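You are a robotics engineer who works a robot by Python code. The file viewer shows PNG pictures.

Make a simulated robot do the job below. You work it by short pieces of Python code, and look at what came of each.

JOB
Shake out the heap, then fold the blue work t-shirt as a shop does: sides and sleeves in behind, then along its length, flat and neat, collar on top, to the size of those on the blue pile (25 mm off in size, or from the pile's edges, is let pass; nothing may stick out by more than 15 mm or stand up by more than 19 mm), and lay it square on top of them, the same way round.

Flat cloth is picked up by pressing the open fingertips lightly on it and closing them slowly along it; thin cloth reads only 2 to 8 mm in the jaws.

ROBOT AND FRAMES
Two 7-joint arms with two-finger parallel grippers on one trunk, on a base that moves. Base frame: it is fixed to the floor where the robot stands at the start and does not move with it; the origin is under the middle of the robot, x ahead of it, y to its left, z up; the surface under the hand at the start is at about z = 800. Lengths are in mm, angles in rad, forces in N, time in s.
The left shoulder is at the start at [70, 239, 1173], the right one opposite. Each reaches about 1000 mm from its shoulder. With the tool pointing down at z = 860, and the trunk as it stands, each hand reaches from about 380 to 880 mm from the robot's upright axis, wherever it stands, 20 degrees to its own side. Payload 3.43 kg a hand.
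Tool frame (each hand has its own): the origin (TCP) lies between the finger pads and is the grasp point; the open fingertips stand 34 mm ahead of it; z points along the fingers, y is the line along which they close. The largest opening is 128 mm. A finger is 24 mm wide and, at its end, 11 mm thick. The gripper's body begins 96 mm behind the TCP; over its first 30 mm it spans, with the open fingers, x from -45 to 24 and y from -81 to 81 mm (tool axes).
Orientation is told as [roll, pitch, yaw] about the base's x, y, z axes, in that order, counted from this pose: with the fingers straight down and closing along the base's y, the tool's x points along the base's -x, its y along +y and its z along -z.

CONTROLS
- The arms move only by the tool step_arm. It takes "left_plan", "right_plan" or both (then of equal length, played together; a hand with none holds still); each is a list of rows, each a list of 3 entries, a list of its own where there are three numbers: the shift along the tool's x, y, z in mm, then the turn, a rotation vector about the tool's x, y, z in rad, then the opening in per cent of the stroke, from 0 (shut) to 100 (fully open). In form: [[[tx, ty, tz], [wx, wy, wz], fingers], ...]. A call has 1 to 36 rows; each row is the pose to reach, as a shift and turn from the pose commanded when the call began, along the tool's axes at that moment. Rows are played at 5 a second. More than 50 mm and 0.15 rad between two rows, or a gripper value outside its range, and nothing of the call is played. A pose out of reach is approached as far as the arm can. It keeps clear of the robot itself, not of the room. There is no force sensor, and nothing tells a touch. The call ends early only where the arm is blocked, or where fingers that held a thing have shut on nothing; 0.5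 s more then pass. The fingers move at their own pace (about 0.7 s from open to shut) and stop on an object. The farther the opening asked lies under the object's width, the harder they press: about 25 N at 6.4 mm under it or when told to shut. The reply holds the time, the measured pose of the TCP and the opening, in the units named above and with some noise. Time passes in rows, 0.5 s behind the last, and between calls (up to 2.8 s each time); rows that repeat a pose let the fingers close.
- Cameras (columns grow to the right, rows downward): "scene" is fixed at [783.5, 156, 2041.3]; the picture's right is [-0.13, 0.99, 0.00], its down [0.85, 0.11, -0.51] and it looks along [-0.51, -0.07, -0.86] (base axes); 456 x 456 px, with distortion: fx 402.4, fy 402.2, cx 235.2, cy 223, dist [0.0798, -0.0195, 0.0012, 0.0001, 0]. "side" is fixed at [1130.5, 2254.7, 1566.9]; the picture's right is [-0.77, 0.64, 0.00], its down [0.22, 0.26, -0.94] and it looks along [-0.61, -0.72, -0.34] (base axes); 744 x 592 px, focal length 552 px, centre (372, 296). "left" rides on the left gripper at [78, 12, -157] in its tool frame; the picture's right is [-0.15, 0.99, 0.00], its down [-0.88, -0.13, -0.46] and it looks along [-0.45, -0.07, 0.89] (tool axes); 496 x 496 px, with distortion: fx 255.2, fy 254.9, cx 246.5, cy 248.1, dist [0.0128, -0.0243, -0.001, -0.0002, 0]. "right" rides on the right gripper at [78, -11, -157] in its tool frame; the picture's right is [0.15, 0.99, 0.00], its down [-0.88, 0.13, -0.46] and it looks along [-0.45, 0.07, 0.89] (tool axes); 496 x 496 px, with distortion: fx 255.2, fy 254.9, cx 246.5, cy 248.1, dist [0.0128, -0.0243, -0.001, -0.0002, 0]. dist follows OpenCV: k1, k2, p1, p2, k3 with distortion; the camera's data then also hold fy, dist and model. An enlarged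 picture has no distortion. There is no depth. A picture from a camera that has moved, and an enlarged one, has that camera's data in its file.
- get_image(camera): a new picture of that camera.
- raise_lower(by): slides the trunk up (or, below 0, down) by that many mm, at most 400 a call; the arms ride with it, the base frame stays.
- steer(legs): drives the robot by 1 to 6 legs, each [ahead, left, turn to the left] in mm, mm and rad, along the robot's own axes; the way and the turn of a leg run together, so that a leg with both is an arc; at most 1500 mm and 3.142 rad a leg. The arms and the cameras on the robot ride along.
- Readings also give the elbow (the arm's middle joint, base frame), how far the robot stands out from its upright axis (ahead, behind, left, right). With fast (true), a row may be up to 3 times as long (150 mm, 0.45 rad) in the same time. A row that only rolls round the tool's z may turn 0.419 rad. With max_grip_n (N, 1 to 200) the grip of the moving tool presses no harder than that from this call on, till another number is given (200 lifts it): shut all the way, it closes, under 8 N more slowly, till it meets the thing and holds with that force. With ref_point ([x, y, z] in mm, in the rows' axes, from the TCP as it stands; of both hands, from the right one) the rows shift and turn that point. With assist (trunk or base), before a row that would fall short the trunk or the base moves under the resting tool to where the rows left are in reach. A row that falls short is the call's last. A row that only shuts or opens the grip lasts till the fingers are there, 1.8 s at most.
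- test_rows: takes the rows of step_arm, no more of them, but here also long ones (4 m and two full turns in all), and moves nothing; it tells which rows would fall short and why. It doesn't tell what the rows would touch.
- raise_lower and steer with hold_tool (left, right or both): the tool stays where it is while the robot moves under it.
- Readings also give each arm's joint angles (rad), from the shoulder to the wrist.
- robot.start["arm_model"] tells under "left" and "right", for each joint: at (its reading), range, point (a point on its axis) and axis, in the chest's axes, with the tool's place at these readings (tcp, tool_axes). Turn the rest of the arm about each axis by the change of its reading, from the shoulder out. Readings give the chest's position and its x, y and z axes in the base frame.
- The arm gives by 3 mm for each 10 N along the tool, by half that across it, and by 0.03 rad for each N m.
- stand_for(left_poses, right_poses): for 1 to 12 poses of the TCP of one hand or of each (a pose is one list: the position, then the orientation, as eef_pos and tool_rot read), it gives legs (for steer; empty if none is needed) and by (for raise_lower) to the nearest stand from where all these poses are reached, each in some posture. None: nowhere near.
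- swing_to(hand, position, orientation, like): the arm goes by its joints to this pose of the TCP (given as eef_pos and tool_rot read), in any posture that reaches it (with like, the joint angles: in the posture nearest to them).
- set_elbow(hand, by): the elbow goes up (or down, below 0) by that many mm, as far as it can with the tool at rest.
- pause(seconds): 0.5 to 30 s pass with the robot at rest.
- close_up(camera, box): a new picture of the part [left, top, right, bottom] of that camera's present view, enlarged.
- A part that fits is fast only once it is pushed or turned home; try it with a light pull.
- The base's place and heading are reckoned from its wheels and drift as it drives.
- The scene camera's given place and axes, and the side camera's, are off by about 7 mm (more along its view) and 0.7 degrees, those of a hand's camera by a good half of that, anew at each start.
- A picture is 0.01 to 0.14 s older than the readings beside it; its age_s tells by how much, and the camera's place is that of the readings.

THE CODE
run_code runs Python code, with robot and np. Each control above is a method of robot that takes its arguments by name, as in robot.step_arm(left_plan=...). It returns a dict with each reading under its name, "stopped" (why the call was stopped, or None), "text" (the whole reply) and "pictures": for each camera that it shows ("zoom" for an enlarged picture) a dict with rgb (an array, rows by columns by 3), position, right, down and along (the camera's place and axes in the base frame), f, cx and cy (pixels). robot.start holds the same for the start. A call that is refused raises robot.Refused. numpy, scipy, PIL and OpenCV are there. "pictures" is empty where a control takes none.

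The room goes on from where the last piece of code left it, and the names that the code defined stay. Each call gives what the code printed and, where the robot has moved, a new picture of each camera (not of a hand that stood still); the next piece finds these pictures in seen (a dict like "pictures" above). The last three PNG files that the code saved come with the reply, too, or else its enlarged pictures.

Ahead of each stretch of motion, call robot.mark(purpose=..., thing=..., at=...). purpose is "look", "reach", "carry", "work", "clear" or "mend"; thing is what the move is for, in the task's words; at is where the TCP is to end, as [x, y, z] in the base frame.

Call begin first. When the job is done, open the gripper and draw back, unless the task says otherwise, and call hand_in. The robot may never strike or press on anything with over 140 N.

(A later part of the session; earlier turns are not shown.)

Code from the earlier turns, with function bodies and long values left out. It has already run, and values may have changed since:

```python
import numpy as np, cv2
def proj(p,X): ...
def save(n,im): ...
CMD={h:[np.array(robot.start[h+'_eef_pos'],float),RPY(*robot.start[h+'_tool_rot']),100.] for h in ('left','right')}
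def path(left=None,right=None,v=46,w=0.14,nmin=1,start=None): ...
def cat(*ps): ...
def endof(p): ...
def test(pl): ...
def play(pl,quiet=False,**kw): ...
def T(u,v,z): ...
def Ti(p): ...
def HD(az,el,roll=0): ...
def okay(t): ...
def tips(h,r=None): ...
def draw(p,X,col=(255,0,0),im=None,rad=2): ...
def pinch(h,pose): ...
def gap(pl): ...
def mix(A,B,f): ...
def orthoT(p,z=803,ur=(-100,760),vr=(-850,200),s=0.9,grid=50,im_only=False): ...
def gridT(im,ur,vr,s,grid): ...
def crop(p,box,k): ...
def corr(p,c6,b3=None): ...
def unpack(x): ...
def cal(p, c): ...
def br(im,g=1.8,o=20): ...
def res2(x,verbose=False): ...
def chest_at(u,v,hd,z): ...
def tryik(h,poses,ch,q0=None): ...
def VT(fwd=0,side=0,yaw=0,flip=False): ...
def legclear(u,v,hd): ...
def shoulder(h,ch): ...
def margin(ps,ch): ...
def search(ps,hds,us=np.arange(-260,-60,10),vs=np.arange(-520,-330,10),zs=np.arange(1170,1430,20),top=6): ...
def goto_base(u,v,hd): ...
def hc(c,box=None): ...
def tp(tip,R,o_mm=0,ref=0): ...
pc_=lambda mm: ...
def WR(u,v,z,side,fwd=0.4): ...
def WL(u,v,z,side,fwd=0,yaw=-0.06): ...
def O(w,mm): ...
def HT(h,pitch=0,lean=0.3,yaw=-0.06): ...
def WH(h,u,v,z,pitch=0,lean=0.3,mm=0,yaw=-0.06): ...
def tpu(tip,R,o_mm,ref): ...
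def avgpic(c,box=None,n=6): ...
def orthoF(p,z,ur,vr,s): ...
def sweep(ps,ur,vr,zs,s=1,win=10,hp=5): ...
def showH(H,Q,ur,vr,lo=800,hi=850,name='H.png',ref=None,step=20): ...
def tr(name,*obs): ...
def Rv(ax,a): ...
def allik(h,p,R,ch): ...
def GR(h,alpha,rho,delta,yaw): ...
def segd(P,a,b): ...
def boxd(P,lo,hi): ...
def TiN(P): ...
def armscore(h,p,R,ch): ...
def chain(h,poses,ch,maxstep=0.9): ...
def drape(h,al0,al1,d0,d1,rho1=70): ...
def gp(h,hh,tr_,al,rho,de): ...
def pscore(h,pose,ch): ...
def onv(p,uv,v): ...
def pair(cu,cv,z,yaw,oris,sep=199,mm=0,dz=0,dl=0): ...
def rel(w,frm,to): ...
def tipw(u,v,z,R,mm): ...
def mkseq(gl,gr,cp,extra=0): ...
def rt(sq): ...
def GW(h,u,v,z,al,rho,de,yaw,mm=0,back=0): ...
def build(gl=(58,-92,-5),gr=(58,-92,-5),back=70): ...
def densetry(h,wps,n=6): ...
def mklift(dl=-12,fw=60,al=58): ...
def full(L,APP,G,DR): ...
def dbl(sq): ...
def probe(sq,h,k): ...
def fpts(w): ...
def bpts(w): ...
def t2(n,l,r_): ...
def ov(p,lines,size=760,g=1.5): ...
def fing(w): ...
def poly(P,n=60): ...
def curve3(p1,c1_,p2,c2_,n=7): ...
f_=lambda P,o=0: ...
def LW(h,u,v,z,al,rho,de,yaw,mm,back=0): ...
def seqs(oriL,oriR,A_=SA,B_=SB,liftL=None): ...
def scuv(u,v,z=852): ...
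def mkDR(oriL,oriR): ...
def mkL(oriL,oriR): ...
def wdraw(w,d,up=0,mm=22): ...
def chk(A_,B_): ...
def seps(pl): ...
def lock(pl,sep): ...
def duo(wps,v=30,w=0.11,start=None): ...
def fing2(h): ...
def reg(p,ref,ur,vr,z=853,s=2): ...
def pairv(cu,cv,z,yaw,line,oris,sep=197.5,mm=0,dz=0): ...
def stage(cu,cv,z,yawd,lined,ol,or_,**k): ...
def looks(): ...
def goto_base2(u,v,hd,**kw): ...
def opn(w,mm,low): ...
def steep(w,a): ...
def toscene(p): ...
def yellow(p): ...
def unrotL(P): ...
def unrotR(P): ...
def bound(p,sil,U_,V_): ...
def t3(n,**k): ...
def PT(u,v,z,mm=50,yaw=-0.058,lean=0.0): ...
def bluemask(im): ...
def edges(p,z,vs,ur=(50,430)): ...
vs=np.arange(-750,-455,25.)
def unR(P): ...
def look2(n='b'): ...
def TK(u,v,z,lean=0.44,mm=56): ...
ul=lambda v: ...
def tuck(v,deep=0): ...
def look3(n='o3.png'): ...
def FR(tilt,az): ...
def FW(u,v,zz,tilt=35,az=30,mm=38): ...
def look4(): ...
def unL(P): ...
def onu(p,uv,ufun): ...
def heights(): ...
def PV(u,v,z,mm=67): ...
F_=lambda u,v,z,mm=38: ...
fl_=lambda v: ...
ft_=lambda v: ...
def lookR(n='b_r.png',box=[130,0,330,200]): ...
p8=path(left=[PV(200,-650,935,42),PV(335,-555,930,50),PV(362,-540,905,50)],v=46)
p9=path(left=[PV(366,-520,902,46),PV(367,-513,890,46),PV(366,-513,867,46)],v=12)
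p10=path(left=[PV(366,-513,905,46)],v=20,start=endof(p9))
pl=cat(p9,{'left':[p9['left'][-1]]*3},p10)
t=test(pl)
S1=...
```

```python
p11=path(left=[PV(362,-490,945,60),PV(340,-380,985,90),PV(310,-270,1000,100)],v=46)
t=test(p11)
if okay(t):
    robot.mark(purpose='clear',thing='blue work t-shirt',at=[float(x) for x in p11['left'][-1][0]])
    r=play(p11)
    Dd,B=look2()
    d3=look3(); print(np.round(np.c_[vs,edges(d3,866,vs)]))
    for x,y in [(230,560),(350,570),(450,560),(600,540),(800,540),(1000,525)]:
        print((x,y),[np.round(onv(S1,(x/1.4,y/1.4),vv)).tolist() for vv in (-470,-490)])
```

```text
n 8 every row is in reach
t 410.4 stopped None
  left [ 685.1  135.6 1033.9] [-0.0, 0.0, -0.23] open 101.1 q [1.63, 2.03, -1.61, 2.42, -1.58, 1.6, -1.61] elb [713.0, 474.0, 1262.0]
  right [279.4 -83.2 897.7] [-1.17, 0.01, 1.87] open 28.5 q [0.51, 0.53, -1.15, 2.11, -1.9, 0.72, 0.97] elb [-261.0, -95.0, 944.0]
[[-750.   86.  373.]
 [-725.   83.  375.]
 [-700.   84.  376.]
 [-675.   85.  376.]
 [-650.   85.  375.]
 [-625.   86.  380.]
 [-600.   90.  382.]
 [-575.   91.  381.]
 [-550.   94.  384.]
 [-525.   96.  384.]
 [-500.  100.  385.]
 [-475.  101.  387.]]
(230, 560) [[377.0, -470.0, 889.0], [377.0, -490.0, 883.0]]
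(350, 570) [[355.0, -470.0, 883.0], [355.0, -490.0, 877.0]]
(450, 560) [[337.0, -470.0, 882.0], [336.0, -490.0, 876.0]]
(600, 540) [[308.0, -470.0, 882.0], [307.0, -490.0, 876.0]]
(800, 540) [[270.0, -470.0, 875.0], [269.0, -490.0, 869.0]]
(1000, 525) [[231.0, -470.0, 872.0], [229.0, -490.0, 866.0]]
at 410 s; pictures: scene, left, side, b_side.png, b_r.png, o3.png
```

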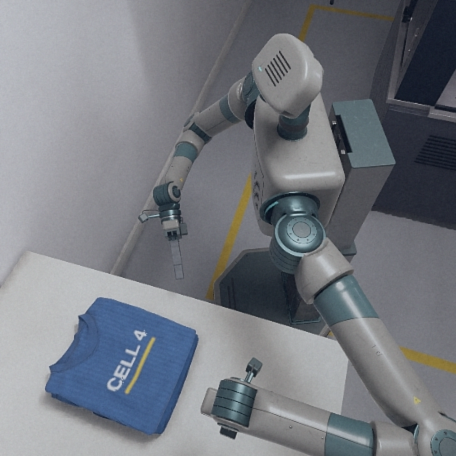

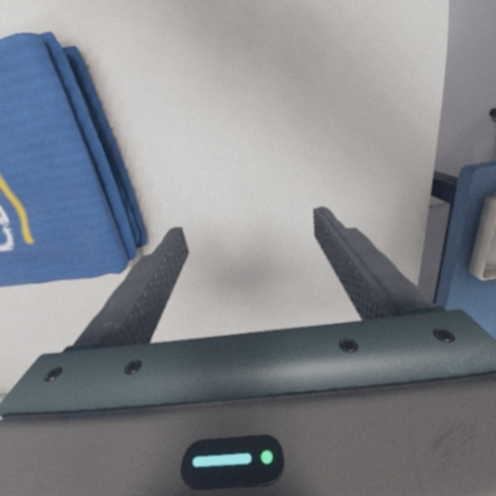

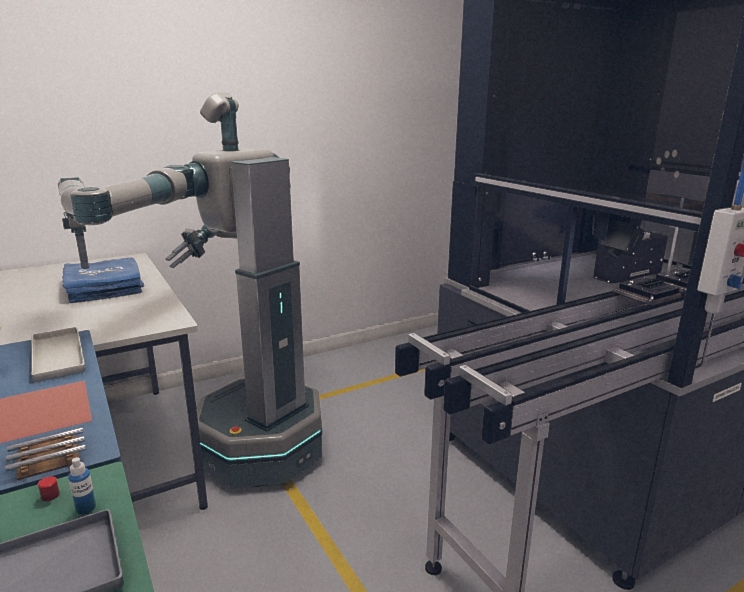

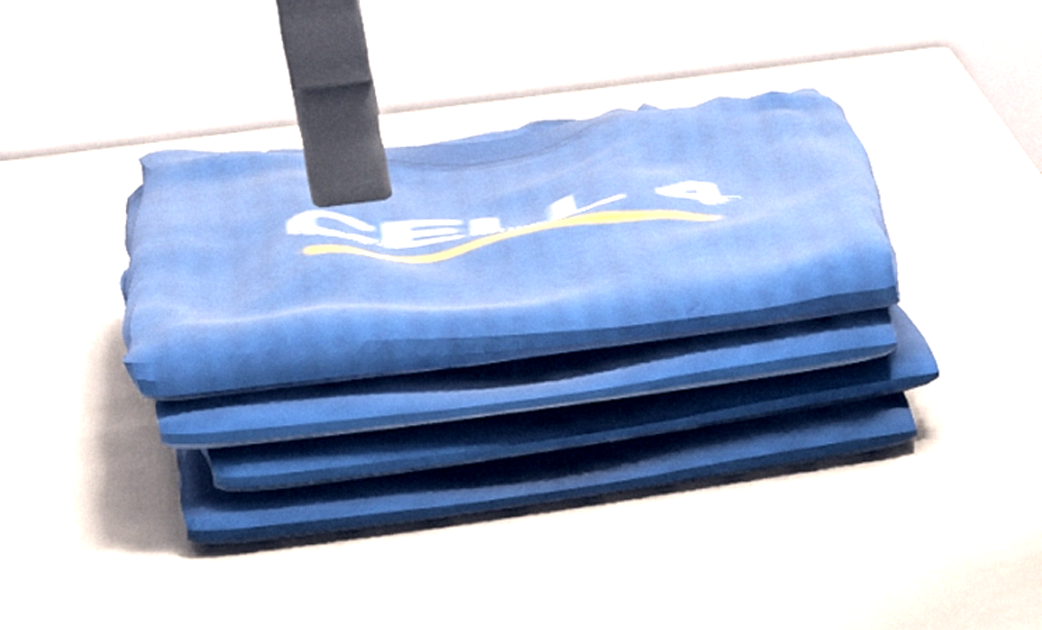

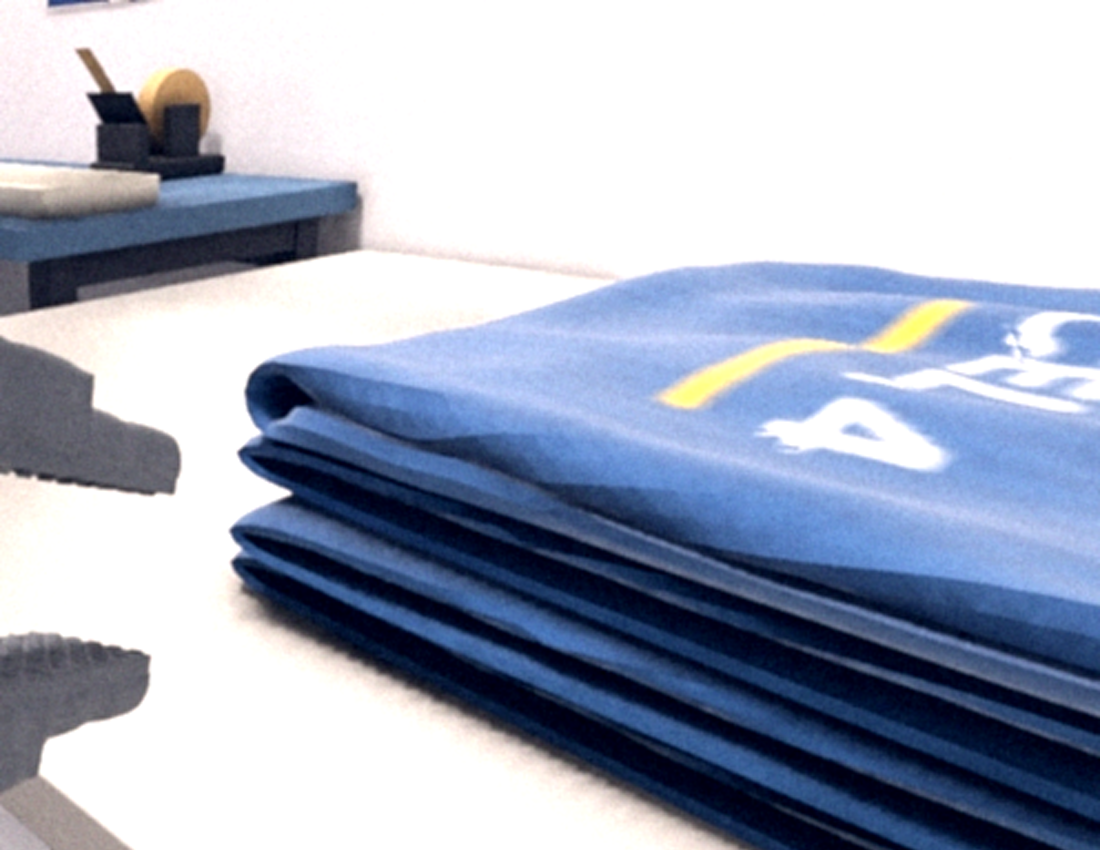

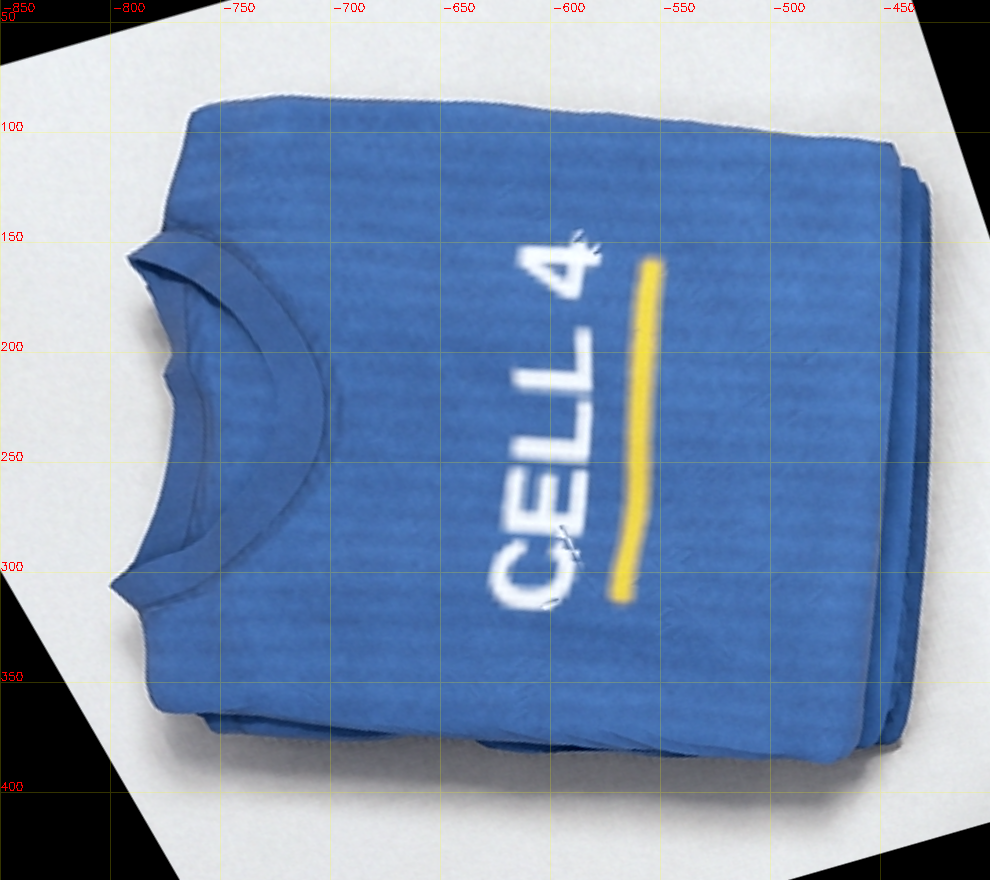

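```python
C,Dd,B,bs,U_,V_,_ts=heights()
np.set_printoptions(linewidth=200,suppress=True)
b=np.fmin(bs[0],bs[1]+4)
print(V_[0].astype(int)); 
for i in range(len(U_)): print(int(U_[i,0]),np.round(b[i]).astype(int))
a=avgpic('left',[0,10,290,300],2); save('b_l.png',cv2.resize(np.rot90(br(a['rgb'],1.6),1),(1000,1000),interpolation=cv2.INTER_CUBIC)[400:])
print(np.round(TiN(np.array([CMD['right'][0]]))), CMD['right'][2])
```

```text
[[ 312.  296.  281.  265.  248.  232.  215.  198.  182.  165.]
 [-563. -564. -562. -560. -559. -558. -556. -555. -554. -553.]
 [ 881.  878.  873.  872.  876.  878.  880.  879.  878.  874.]]
[-780 -760 -740 -720 -700 -680 -660 -640 -620 -600 -580 -560 -540 -520 -500 -480 -460]
100 [789 795 801 808 815 822 828 834 840 847 854 860 864 867 855 839 842]
120 [807 812 817 823 829 835 841 845 846 841 847 854 861 868 875 880 885]
140 [805 811 817 823 828 834 840 846 852 858 864 869 874 879 879 881 881]
160 [803 809 814 820 827 833 839 845 850 856 862 868 870 872 873 873 875]
180 [814 820 820 820 825 830 835 841 848 854 860 862 863 864 866 867 867]
200 [817 822 828 834 839 845 850 855 853 854 856 855 856 857 859 860 860]
220 [816 822 827 833 839 844 850 856 846 847 848 849 849 849 851 853 854]
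240 [811 817 824 830 836 842 848 854 839 840 841 842 842 842 844 846 846]
260 [803 808 814 819 825 830 836 841 832 832 834 835 835 836 836 838 839]
280 [809 814 820 826 831 837 842 848 825 826 827 829 828 829 829 830 833]
300 [819 825 830 836 841 847 852 858 819 819 820 821 821 822 821 823 825]
320 [843 848 854 859 865 871 876 882 812 811 813 814 815 815 815 816 817]
340 [843 849 854 859 864 869 875 880 885 804 805 806 808 808 808 809 809]
360 [835 840 846 851 857 863 869 875 881 798 798 799 801 801 802 802 802]
380 [5781 5753 5732 5717 5710 5709 5715 5728 5748  791  791  793  794  795  795  795  795]
[[ -60. -556.  898.]] 21.875
at 410 s; pictures: b_l.png
```

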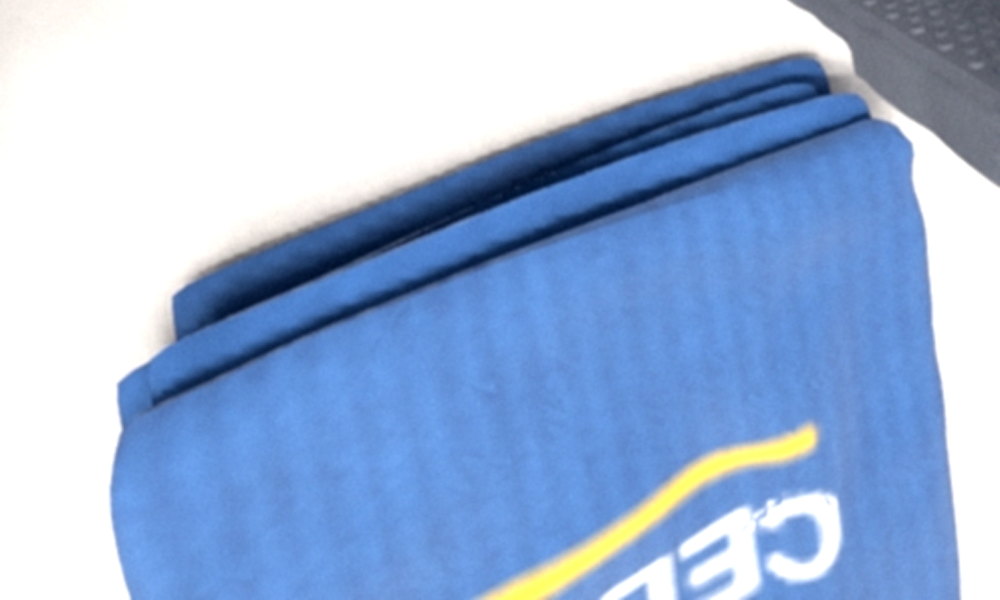

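```python
for x,y in [(145,155),(170,150),(260,152),(540,121),(600,115),(645,105),(720,97),(770,92),(810,89)]:
    print((x,y),[(np.round(onv(Dd,(x/1.4,(y+150)/1.4),vv))+[0,0,4]).tolist() for vv in (-720,-745,-770)])
B=avgpic('right',[120,0,370,250],2)
P=unR([(680,268),(760,262),(850,266),(920,280),(1000,285),(1090,289)])
for uu in (350,368): print(uu,onu(B,P,lambda v:uu+0*v))
print(onu(B,unR([(290,350),(380,344),(460,328)]),lambda v:125+0*v))
```

```text
(145, 155) [[361.0, -720.0, 893.0], [361.0, -745.0, 886.0], [361.0, -770.0, 880.0]]
(170, 150) [[352.0, -720.0, 894.0], [351.0, -745.0, 887.0], [351.0, -770.0, 881.0]]
(260, 152) [[318.0, -720.0, 888.0], [317.0, -745.0, 881.0], [317.0, -770.0, 875.0]]
(540, 121) [[207.0, -720.0, 885.0], [206.0, -745.0, 878.0], [204.0, -770.0, 872.0]]
(600, 115) [[183.0, -720.0, 884.0], [181.0, -745.0, 877.0], [179.0, -770.0, 871.0]]
(645, 105) [[164.0, -720.0, 886.0], [162.0, -745.0, 879.0], [160.0, -770.0, 873.0]]
(720, 97) [[133.0, -720.0, 885.0], [131.0, -745.0, 878.0], [128.0, -770.0, 872.0]]
(770, 92) [[112.0, -720.0, 884.0], [110.0, -745.0, 877.0], [107.0, -770.0, 871.0]]
(810, 89) [[96.0, -720.0, 883.0], [93.0, -745.0, 876.0], [90.0, -770.0, 870.0]]
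350 [[350.0, -463.0, 882.0], [350.0, -492.0, 888.0], [350.0, -523.0, 890.0], [350.0, -545.0, 887.0], [350.0, -568.0, 888.0], [350.0, -591.0, 890.0]]
368 [[368.0, -455.0, 879.0], [368.0, -485.0, 885.0], [368.0, -517.0, 887.0], [368.0, -540.0, 884.0], [368.0, -563.0, 885.0], [368.0, -587.0, 887.0]]
[[125.0, -452.0, 885.0], [125.0, -486.0, 892.0], [125.0, -511.0, 901.0]]
at 410 s; pictures: 1028_zoom.png, 1029_zoom.png
```

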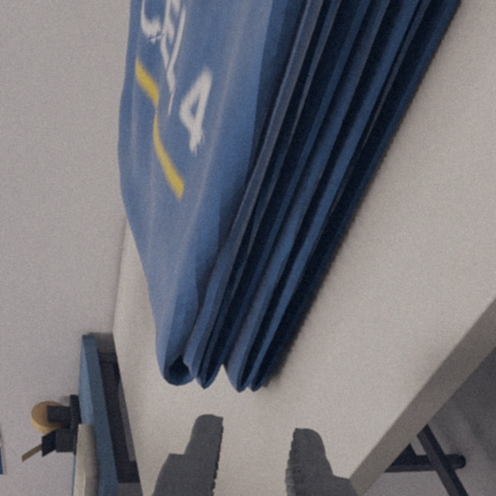

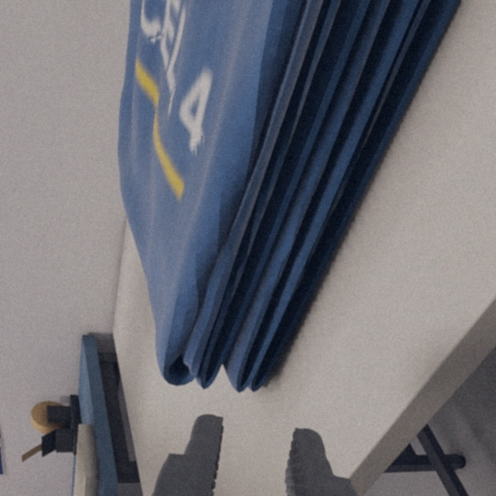

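```python
p,R,o=CMD['right']
tgt=(T(*(Ti(p)+[-30,0,70])),R,80.0)
pr=path(right=[tgt],v=25)
t=test(pr)
if okay(t):
    robot.mark(purpose='clear',thing='blue work t-shirt',at=[float(x) for x in tgt[0]])
    r=play(pr)
    d3=look3(); print(np.round(np.c_[vs,edges(d3,866,vs)]).T)
    Dd,B=look2()
```

```text
n 4 every row is in reach
t 411.7 stopped None
  left [ 685.1  135.4 1033.8] [-0.0, 0.0, -0.23] open 101.1 q [1.63, 2.03, -1.61, 2.42, -1.58, 1.6, -1.61] elb [713.0, 474.0, 1262.0]
  right [249.7 -77.9 967.4] [-1.16, 0.0, 1.87] open 102.3 q [0.55, 0.59, -1.07, 2.3, -1.92, 0.82, 1.16] elb [-282.0, -109.0, 965.0]
[[-750. -725. -700. -675. -650. -625. -600. -575. -550. -525. -500. -475.]
 [  86.   83.   84.   85.   85.   86.   90.   91.   94.   96.  100.  101.]
 [ 373.  375.  376.  375.  375.  380.  382.  381.  384.  384.  385.  387.]]
at 412 s; pictures: scene, right, side, o3.png, b_side.png, b_r.png
```

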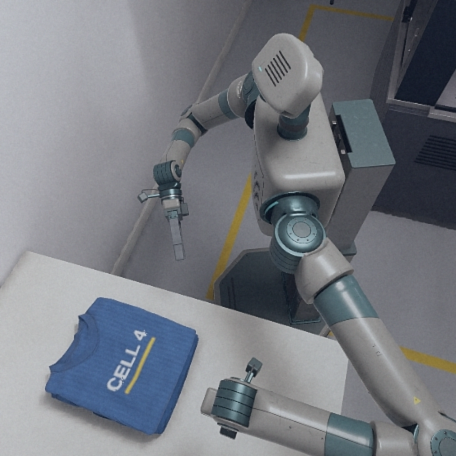

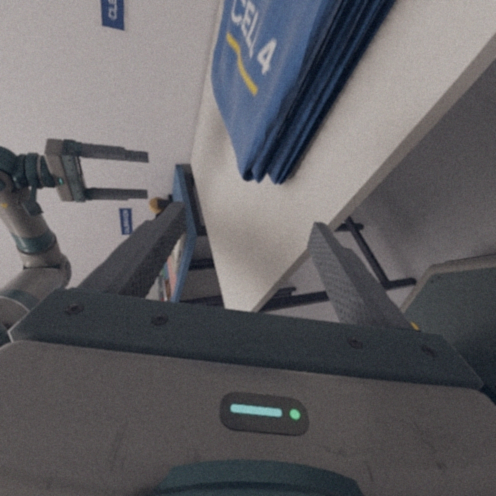

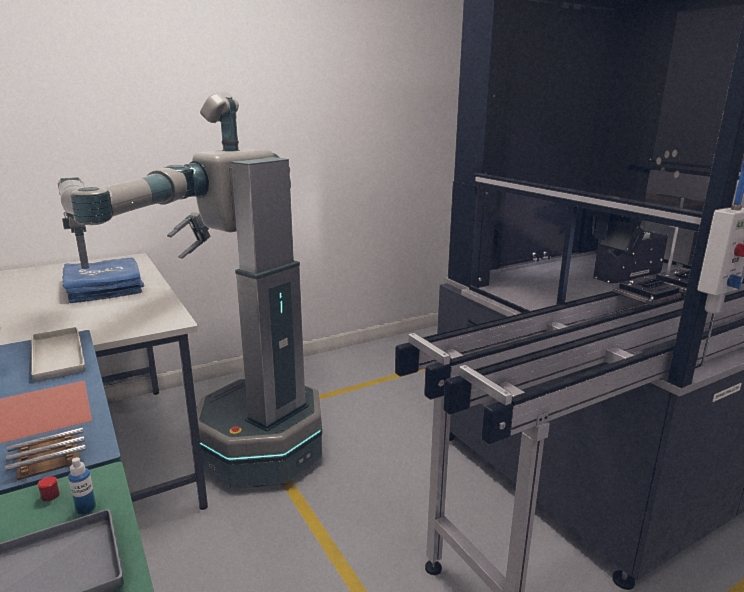

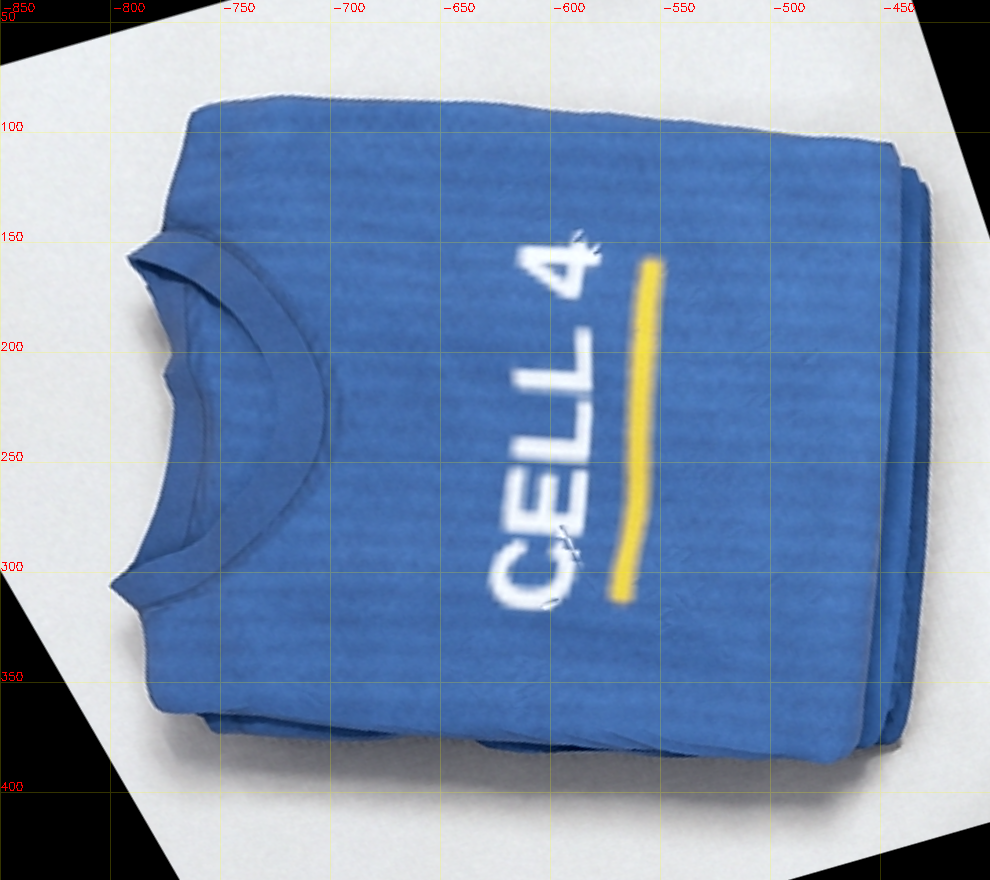

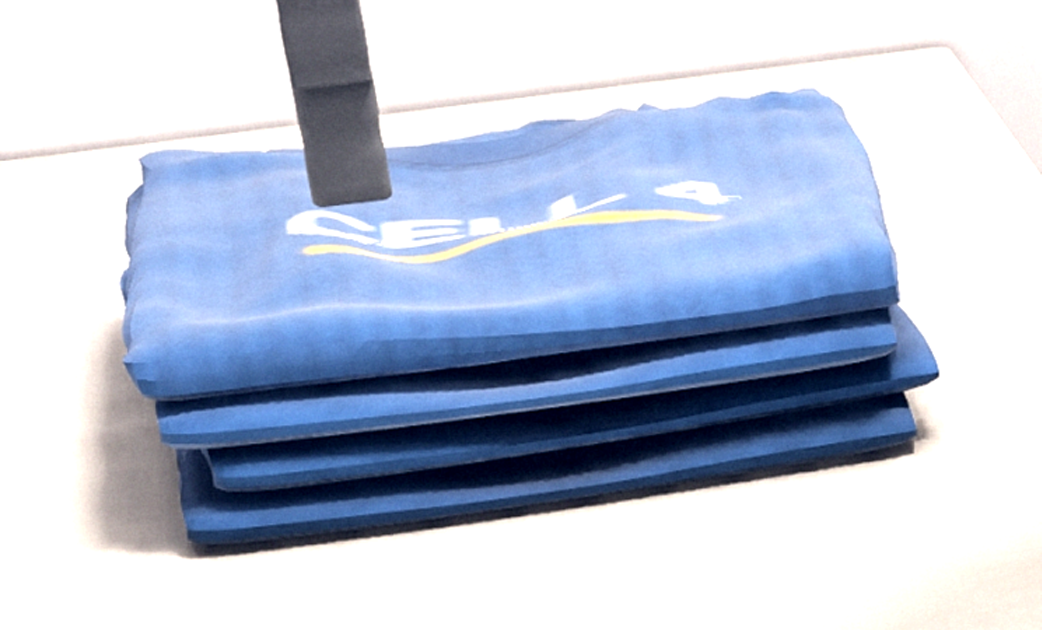

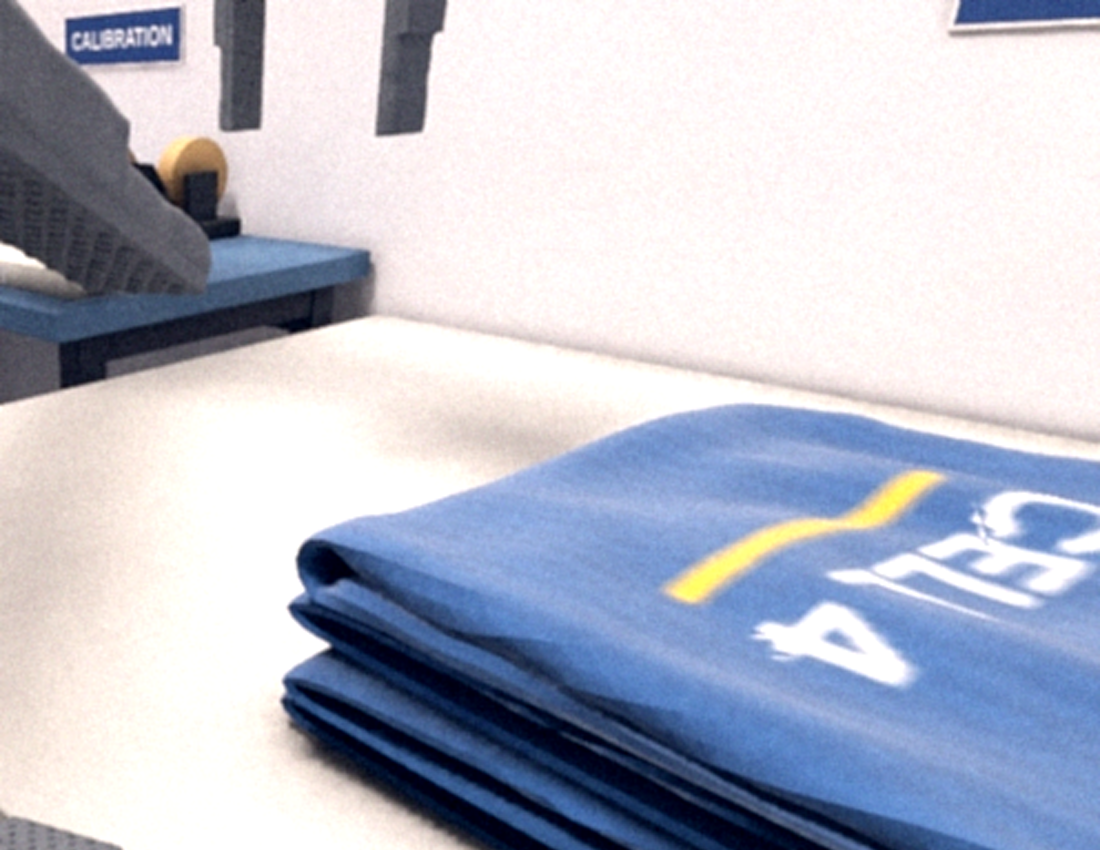

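Request:
hand_in()

```text
Handed in.
```

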